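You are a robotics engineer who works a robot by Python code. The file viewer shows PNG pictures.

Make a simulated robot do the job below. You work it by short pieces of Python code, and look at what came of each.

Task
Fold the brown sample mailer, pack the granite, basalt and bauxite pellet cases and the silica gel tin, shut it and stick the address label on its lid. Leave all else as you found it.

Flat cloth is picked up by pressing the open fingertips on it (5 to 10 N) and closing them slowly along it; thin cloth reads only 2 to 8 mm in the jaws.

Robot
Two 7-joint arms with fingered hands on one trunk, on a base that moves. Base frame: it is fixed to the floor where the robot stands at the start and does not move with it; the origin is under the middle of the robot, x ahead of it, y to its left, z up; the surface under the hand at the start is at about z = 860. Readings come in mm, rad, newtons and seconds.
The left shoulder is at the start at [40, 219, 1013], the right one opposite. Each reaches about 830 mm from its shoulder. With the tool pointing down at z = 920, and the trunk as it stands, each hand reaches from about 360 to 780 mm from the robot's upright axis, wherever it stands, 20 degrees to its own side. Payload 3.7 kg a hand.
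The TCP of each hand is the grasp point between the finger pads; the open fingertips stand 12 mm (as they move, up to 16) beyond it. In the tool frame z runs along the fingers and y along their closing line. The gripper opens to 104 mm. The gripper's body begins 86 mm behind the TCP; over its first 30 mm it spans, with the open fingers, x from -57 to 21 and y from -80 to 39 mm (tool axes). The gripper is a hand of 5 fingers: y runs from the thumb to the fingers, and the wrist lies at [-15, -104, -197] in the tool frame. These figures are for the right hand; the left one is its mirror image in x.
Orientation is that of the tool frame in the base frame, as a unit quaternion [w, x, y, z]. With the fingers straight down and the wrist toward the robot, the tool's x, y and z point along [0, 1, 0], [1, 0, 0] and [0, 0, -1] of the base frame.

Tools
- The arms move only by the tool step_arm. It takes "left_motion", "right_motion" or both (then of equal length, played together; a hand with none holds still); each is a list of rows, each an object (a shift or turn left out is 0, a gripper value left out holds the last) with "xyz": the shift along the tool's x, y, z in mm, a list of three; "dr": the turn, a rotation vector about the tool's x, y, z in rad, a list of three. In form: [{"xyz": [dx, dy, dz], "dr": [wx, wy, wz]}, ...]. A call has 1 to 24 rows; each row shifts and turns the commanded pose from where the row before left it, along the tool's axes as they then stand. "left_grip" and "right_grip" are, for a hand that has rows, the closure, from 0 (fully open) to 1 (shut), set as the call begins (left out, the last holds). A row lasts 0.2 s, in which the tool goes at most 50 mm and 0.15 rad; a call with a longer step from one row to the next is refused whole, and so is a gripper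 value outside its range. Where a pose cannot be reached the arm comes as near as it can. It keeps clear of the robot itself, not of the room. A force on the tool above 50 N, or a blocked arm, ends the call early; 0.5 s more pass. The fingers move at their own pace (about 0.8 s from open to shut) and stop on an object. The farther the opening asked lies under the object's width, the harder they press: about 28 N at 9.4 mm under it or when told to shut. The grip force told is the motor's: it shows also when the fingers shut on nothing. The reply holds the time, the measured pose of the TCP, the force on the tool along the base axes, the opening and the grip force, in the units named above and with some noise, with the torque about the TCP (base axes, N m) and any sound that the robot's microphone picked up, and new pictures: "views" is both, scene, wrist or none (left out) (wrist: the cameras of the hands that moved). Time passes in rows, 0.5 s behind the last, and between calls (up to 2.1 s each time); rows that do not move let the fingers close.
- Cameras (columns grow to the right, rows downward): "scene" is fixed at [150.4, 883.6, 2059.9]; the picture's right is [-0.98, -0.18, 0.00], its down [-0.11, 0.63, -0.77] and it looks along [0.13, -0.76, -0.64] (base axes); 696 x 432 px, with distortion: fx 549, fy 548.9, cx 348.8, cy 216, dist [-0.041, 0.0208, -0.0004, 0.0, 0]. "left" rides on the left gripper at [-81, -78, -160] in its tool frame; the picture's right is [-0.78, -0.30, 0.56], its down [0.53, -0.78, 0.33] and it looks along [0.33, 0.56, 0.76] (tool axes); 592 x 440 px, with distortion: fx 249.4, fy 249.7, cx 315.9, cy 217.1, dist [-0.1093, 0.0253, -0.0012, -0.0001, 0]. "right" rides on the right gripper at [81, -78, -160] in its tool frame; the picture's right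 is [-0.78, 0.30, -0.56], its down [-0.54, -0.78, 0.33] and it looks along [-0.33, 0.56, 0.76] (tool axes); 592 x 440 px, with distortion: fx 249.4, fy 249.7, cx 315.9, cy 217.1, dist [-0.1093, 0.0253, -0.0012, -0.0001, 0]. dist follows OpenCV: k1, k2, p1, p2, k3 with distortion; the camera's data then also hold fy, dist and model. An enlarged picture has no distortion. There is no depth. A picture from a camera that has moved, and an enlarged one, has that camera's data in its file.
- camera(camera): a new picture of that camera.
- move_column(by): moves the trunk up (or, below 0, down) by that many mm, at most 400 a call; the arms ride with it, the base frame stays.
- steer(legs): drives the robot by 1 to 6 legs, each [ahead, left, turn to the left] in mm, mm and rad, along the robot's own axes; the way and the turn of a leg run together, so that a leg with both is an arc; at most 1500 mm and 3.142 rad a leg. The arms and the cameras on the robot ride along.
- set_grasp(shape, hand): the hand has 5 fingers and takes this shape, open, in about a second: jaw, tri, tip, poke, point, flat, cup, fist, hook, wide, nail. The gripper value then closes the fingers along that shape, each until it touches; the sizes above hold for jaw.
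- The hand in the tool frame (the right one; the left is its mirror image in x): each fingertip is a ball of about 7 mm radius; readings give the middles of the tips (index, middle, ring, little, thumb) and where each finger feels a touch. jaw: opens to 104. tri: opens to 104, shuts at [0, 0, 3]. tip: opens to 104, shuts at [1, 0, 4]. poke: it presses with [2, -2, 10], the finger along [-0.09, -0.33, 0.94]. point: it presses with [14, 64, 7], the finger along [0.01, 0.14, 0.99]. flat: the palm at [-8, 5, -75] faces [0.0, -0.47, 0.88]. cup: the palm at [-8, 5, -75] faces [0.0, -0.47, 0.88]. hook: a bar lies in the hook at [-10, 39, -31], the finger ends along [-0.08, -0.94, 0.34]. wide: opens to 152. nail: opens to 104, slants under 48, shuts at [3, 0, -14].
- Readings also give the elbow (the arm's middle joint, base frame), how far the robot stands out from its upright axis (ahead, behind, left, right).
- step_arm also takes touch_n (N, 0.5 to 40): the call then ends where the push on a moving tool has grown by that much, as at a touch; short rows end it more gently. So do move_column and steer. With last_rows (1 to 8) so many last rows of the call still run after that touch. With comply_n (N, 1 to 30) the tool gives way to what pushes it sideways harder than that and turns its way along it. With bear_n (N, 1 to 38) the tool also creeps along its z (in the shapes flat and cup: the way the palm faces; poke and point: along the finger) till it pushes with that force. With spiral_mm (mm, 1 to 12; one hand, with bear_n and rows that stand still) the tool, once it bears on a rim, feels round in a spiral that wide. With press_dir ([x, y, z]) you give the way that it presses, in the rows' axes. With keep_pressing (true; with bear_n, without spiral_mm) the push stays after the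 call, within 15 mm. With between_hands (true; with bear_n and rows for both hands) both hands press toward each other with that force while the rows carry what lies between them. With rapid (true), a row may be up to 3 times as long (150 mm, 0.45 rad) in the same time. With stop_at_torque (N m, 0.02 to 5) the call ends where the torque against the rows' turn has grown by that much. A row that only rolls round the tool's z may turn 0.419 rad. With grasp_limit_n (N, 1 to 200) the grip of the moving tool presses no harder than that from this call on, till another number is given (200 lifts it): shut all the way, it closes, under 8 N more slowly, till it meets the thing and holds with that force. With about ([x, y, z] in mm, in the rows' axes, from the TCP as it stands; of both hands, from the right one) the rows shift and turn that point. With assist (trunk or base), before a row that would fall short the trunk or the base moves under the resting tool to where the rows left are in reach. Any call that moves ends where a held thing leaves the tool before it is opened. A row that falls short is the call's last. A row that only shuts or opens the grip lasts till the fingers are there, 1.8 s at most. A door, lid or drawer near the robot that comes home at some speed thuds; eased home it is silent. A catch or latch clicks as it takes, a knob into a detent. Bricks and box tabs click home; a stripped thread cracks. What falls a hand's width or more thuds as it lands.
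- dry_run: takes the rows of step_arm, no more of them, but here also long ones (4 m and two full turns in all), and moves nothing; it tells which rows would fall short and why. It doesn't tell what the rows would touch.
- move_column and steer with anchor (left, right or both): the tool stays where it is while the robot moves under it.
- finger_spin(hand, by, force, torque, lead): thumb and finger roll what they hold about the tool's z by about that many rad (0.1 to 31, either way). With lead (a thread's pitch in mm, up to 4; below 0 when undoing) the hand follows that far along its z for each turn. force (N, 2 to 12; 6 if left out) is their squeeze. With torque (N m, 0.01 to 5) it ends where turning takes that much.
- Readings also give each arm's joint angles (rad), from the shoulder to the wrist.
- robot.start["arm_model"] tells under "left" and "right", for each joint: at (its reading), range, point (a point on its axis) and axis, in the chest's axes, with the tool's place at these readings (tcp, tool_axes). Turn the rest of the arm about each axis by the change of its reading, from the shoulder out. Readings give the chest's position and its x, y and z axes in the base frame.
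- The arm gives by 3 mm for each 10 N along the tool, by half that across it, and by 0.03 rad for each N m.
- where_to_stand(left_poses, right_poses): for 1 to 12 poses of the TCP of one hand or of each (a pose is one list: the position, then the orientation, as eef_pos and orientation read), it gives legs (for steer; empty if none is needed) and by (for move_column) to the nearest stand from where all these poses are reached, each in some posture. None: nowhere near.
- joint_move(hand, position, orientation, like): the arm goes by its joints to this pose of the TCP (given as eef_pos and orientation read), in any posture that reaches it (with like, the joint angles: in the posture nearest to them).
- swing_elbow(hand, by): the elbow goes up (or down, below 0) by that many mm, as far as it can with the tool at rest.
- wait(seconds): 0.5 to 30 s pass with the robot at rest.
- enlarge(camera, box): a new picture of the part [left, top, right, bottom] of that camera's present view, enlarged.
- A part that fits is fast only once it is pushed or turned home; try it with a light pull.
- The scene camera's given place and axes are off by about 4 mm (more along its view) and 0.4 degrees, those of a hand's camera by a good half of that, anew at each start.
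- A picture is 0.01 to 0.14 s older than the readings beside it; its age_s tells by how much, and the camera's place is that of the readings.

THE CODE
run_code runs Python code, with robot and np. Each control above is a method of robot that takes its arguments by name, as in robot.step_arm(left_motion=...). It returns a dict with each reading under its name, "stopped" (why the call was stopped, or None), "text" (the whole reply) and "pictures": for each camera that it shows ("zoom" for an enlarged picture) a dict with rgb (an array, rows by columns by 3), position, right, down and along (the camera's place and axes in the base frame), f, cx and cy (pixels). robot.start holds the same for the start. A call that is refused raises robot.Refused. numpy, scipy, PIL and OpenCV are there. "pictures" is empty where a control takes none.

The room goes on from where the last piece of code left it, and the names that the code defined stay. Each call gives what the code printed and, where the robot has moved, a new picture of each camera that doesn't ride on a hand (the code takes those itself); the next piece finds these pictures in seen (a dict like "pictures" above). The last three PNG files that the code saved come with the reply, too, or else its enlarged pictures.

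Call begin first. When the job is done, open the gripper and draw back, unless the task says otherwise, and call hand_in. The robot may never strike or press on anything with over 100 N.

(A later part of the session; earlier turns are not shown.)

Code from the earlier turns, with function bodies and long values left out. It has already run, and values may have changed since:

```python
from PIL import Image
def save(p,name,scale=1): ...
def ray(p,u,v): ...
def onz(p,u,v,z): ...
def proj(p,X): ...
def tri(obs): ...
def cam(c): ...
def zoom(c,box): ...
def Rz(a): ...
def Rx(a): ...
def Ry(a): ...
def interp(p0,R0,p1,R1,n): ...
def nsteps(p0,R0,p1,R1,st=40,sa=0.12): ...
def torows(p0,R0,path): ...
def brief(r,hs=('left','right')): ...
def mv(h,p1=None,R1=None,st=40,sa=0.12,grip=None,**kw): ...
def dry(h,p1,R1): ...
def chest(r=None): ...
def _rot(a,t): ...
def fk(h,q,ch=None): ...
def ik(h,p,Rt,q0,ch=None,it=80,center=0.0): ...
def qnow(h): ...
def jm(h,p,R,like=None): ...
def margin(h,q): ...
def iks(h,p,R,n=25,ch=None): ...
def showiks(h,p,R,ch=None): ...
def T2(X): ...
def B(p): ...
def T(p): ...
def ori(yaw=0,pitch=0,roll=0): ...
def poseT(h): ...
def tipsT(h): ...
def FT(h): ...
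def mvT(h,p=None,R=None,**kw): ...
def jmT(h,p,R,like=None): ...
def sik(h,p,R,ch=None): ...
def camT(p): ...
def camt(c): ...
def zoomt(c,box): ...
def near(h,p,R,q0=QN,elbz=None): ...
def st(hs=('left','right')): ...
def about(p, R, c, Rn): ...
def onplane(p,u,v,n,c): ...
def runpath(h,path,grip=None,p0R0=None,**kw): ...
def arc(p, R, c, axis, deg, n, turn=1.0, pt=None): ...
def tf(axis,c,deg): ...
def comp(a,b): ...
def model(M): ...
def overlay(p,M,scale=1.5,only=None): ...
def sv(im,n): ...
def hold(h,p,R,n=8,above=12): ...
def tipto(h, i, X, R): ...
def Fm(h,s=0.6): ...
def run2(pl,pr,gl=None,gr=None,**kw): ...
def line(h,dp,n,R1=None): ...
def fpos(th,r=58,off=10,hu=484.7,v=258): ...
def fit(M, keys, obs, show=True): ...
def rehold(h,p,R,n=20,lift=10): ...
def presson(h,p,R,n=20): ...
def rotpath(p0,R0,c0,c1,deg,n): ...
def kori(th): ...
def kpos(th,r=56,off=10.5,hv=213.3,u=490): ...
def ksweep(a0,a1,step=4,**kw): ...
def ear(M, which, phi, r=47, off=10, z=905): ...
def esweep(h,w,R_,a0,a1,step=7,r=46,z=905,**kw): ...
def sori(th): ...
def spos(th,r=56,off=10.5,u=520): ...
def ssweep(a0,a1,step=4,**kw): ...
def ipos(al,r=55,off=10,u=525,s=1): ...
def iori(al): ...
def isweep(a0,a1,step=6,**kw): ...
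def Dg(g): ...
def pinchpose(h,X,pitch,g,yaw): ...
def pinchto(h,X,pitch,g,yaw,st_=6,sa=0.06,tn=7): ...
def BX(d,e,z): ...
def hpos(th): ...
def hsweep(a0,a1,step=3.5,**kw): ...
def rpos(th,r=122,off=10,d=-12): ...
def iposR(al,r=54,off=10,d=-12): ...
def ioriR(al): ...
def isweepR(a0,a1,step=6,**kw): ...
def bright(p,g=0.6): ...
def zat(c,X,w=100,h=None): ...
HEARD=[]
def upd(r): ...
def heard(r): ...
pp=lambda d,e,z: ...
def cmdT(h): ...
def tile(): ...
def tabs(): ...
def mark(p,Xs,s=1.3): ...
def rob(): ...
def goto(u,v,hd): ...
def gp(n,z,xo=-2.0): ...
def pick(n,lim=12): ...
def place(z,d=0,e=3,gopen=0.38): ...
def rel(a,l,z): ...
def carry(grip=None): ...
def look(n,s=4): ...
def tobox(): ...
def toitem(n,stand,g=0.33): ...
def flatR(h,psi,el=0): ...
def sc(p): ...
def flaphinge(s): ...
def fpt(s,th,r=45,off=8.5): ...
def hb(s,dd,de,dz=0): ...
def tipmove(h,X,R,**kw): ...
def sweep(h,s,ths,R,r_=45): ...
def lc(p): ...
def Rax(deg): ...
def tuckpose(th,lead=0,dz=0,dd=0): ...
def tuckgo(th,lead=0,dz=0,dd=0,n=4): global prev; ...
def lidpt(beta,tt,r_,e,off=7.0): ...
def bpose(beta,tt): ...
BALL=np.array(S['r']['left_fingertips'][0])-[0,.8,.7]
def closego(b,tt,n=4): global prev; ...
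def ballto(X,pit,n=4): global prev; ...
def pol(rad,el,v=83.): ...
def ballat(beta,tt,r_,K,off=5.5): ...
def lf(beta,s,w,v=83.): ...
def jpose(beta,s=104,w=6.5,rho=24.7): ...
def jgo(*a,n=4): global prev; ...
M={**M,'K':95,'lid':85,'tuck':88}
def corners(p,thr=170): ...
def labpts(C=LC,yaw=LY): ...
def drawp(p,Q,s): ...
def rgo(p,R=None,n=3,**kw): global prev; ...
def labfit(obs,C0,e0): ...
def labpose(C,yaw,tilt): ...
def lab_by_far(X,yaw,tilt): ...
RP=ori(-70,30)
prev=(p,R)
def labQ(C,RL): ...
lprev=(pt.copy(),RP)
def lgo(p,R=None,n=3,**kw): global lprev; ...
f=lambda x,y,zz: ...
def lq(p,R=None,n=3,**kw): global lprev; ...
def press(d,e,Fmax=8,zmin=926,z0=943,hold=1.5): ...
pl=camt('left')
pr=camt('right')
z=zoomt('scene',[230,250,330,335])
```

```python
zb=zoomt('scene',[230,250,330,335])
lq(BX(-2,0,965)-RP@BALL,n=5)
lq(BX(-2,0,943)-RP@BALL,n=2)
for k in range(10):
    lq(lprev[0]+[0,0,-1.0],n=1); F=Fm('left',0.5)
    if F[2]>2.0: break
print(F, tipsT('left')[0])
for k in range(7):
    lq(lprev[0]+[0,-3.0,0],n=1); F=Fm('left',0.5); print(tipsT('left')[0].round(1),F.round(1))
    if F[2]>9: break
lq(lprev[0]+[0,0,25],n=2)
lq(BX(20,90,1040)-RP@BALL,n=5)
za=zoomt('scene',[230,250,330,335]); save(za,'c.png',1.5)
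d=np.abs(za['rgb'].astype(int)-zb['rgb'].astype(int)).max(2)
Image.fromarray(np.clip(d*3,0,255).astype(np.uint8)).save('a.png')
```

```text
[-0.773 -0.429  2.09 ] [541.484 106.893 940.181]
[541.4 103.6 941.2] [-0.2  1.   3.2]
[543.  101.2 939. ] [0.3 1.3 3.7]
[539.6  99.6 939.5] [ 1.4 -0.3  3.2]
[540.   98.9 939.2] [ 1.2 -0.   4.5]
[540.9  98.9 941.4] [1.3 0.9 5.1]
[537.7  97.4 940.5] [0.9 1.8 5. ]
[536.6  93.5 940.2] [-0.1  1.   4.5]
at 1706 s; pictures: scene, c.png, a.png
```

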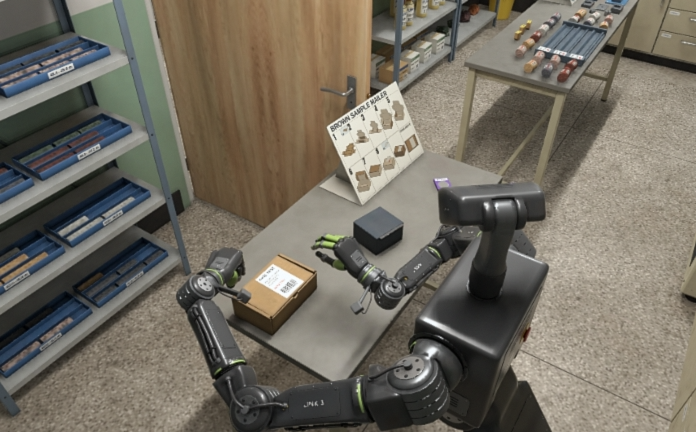

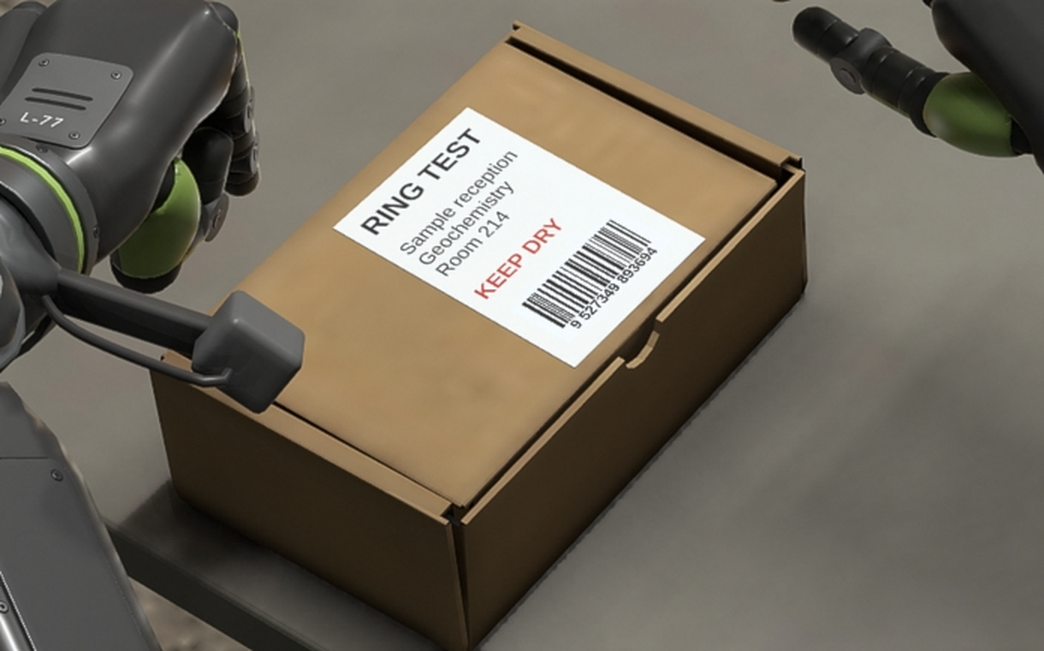

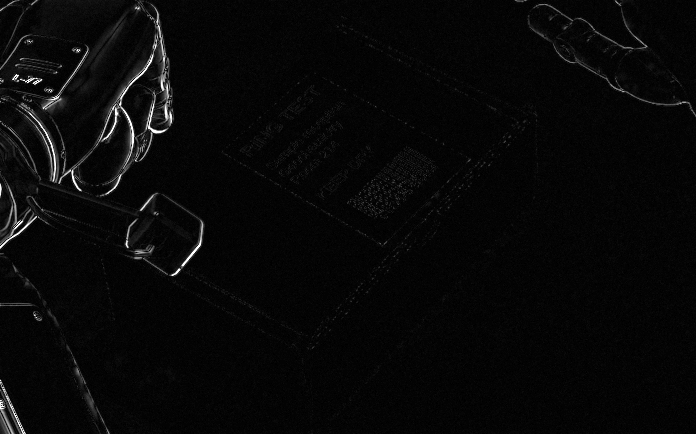

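```python
for d,e in [(-2,7),(-2,-45),(40,-44),(40,-20),(40,5)]:
    press(d,e,Fmax=7,hold=1.0)
lq(BX(20,90,1040)-RP@BALL,n=5)
za=zoomt('scene',[230,250,330,335]); save(za,'c.png',1.5)
zc=zoomt('scene',[320,78,430,210]); save(zc,'a.png',2.5)
zd=zoomt('scene',[330,160,470,270]); save(zd,'b.png',1.5)
```

```text
(-2, 7) [541.4 112.9 938.1] [-1.3  1.3  8. ]
(-2, -45) [541.2  59.7 941.6] [ 1.  -0.8  7.4]
(40, -44) [582.5  59.4 940.6] [0.4 0.1 8.8]
(40, -20) [584.3  82.6 940.8] [0.2 0.2 8.3]
(40, 5) [583.3 108.8 941.2] [-0.6  0.3  8.1]
at 1765 s; pictures: scene, c.png, a.png, b.png
```

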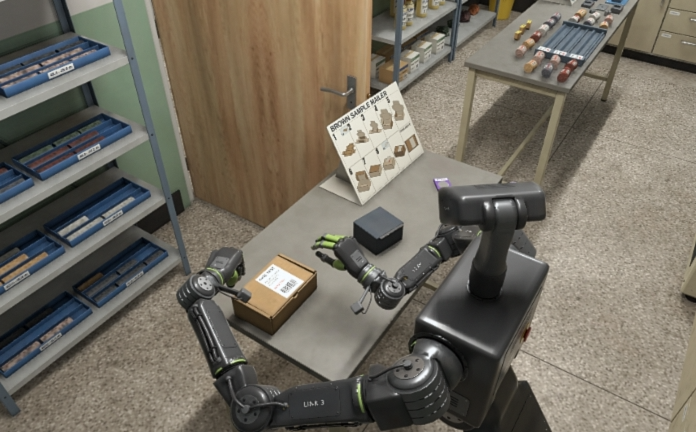

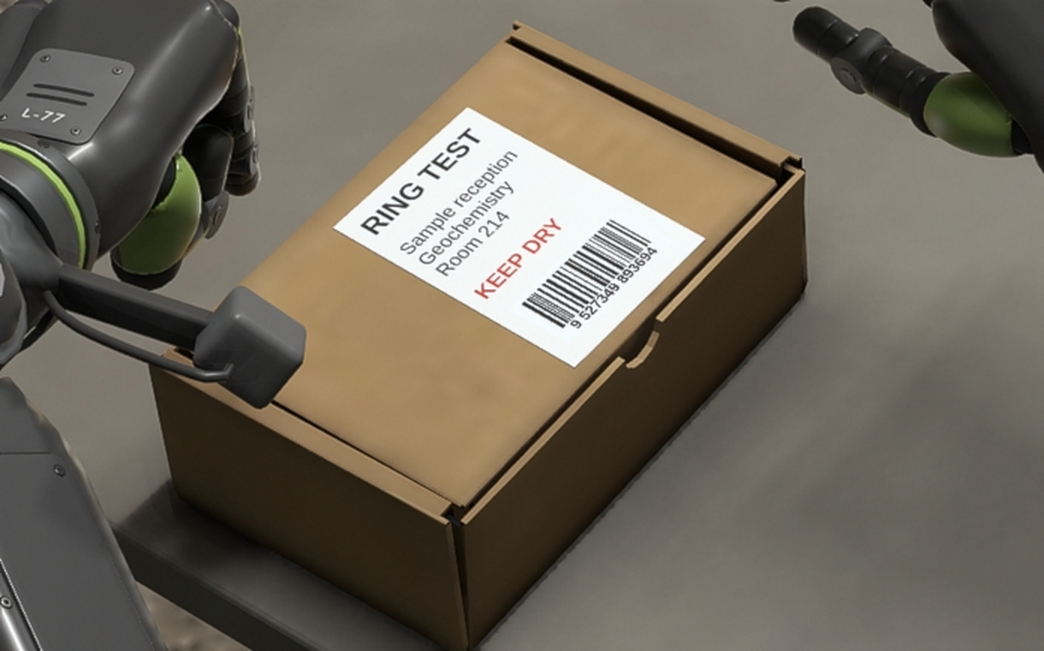

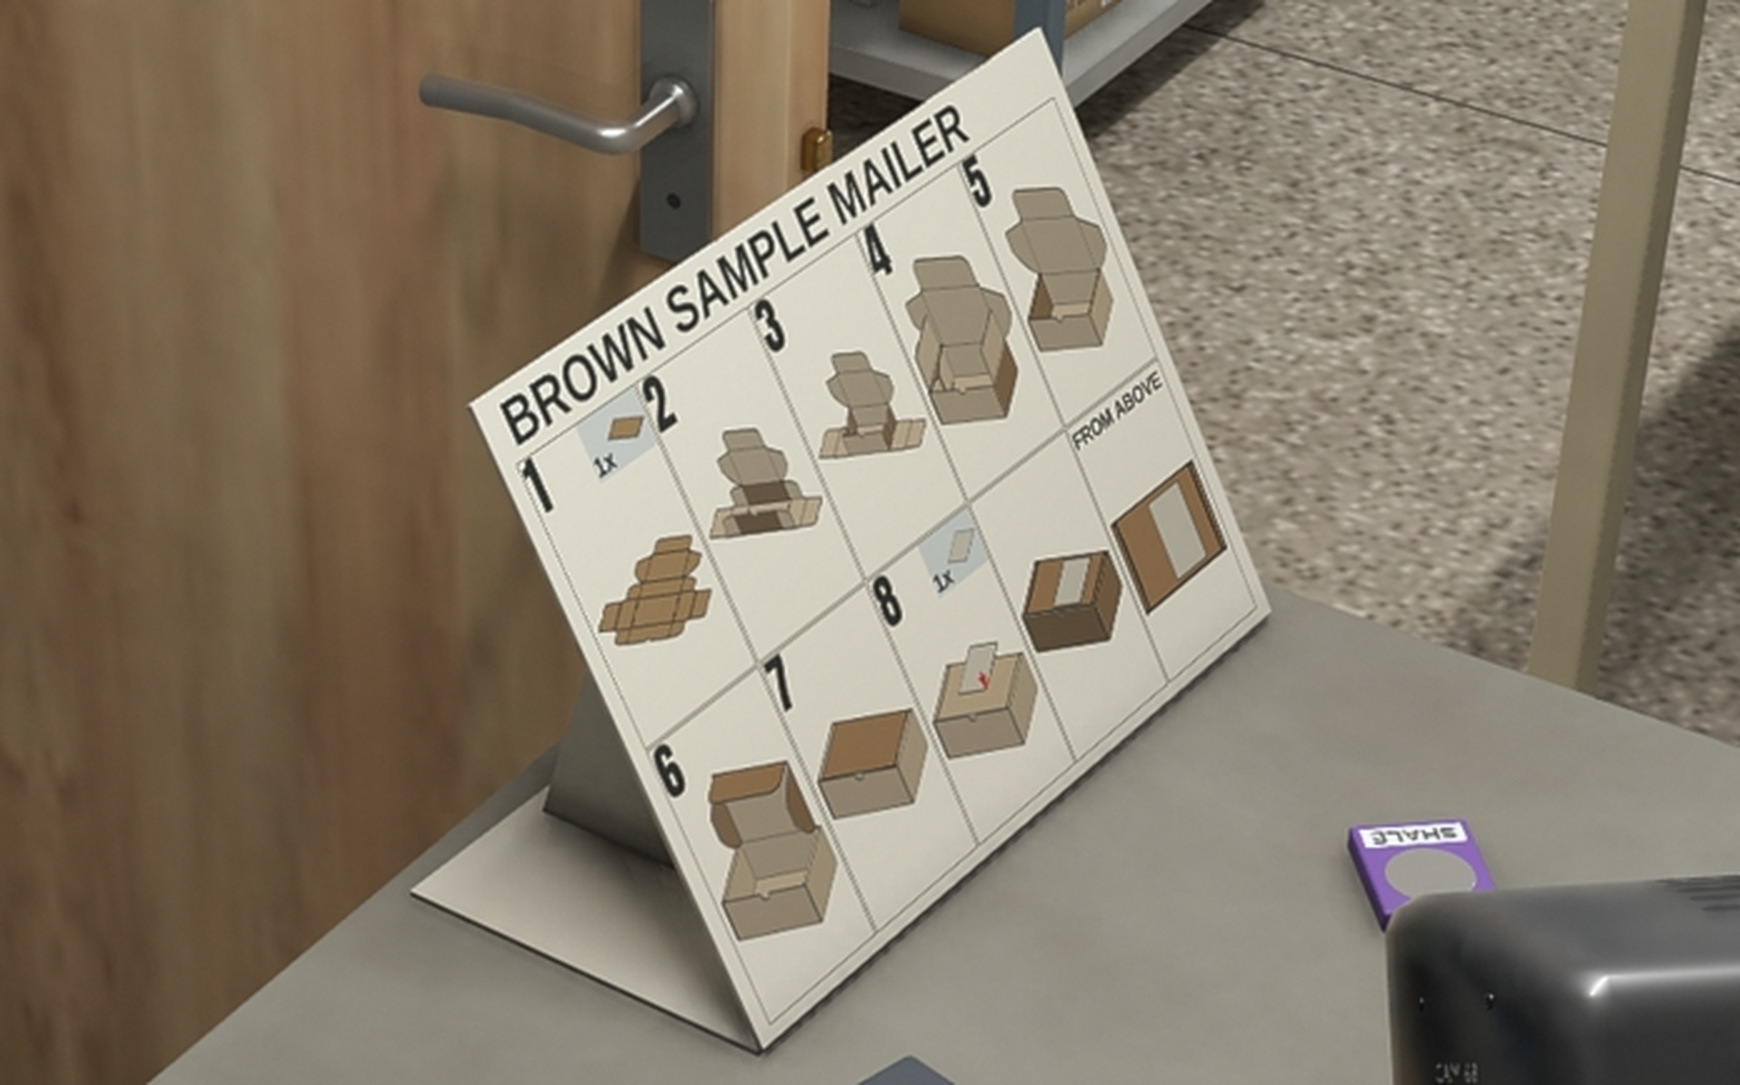

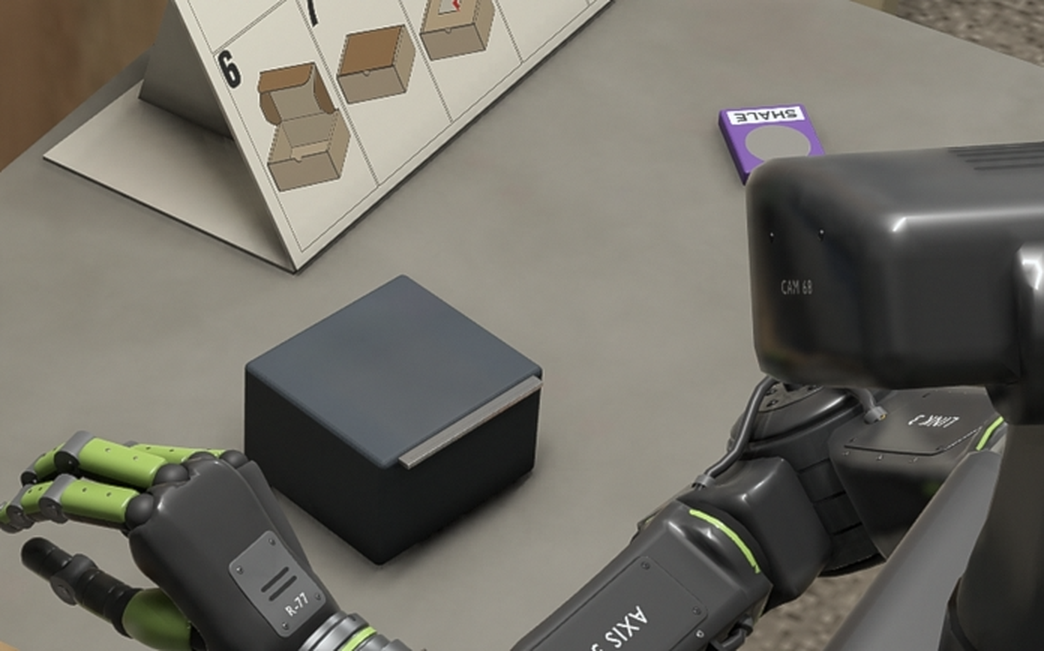

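```python
lq(lprev[0]+[-40,60,60],n=4)
F=rgo(prev[0]+[-10,-30,70],n=4)
upd(robot.set_grasp(shape='jaw',hand='left')); upd(robot.set_grasp(shape='jaw',hand='right'))
upd(robot.step_arm(left_motion=[{}]*5,right_motion=[{}]*5,left_grip=0.0,right_grip=0.0))
upd(robot.wait(seconds=10))
st()
za2=zoomt('scene',[220,245,330,340]); save(za2,'c.png',1.5)
pl=camt('left'); 
Image.fromarray(overlay(pl,M,2,only=None)).save('b.png')
uv=proj(pl,np.array([BX(0,0,915)]))[0]; print(uv)
zl=zoomt('left',[int(uv[0]-110),int(max(0,uv[1]-100)),int(min(592,uv[0]+110)),int(min(440,uv[1]+100))]); save(zl,'a.png',1.5)
print(HEARD[-8:])
```

```text
[ 434.4    0.4 1125.9] F [-0.1 -0.   0.2] [-0.01 -0.03 -0.01] 10.2 None None
left jaw p [ 526.5  258.  1105.3] z [ 0.17 -0.47 -0.86] y [ 0.3  -0.81  0.5 ] F [-0.4  0.2 -0.1] gap 98.9 gf 0.0 idx [ 539.7  206.7 1131.7] th [ 508.9  306.4 1073.5] qm 0.89 elb [ 222.  543. 1112.]
right jaw p [ 434.4    0.4 1126. ] z [ 0.95 -0.02 -0.31] y [ 0.3  -0.08  0.95] F [ 0.5  0.1 -0.8] gap 98.6 gf 0.1 idx [ 456.1    1.6 1181.5] th [ 418.8    4.9 1069.2] qm 0.14 elb [ 179. -291. 1041.]
  >> left_mean force: [0.11, 0.05, -0.02] | right_mean force: [-0.01, -0.06, -0.02]
[415.569 264.335]
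[(869.5, 'heard: click, click')]
at 1782 s; pictures: scene, c.png, b.png, a.png
```

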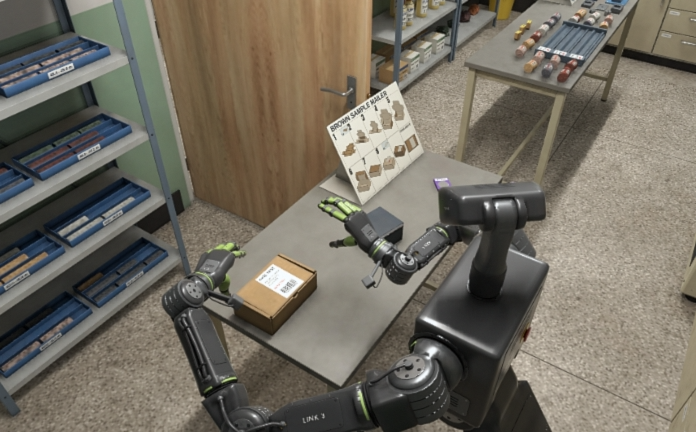

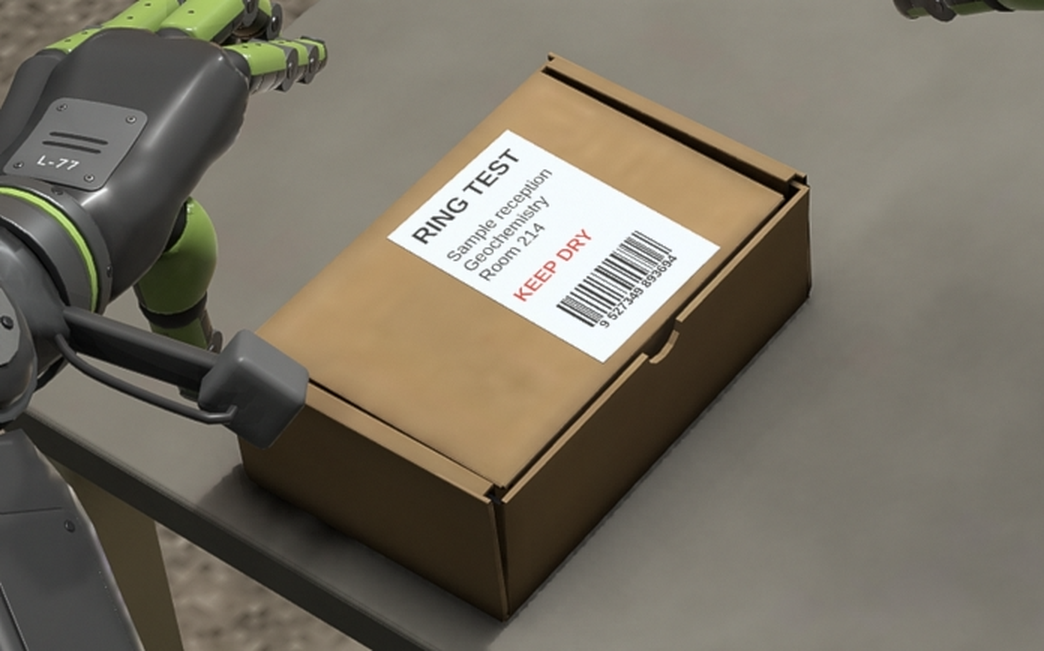

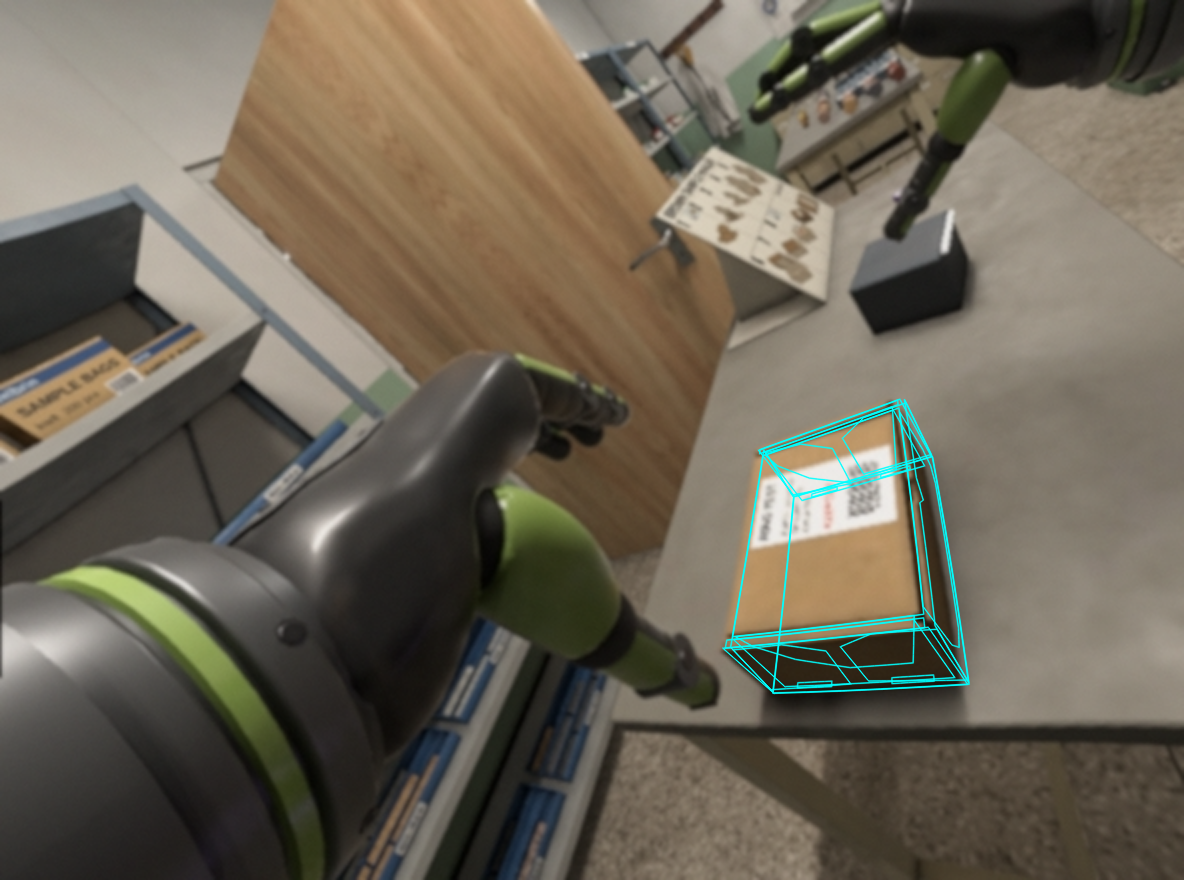

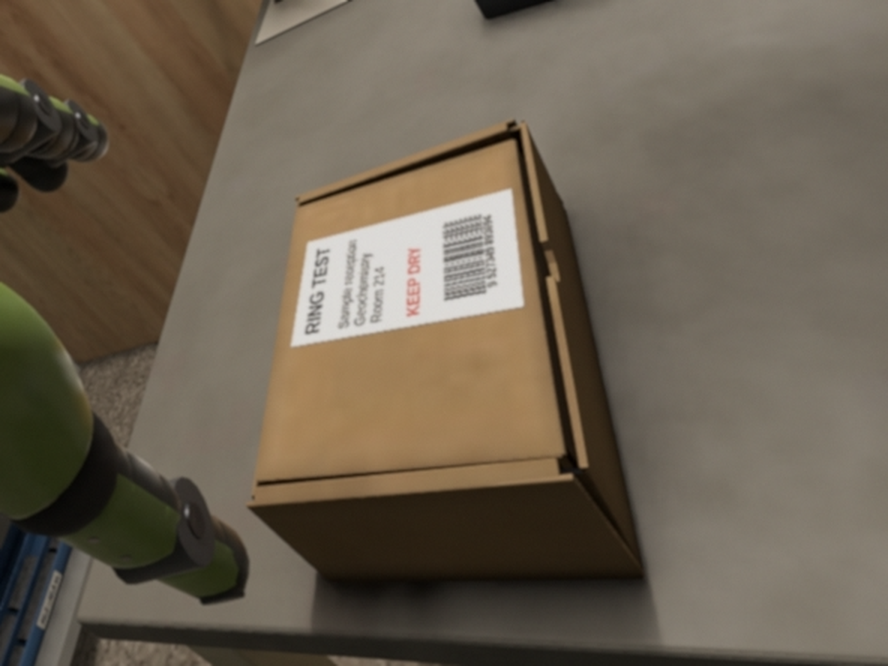

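Request:
hand_in()

```text
Handed in.
```

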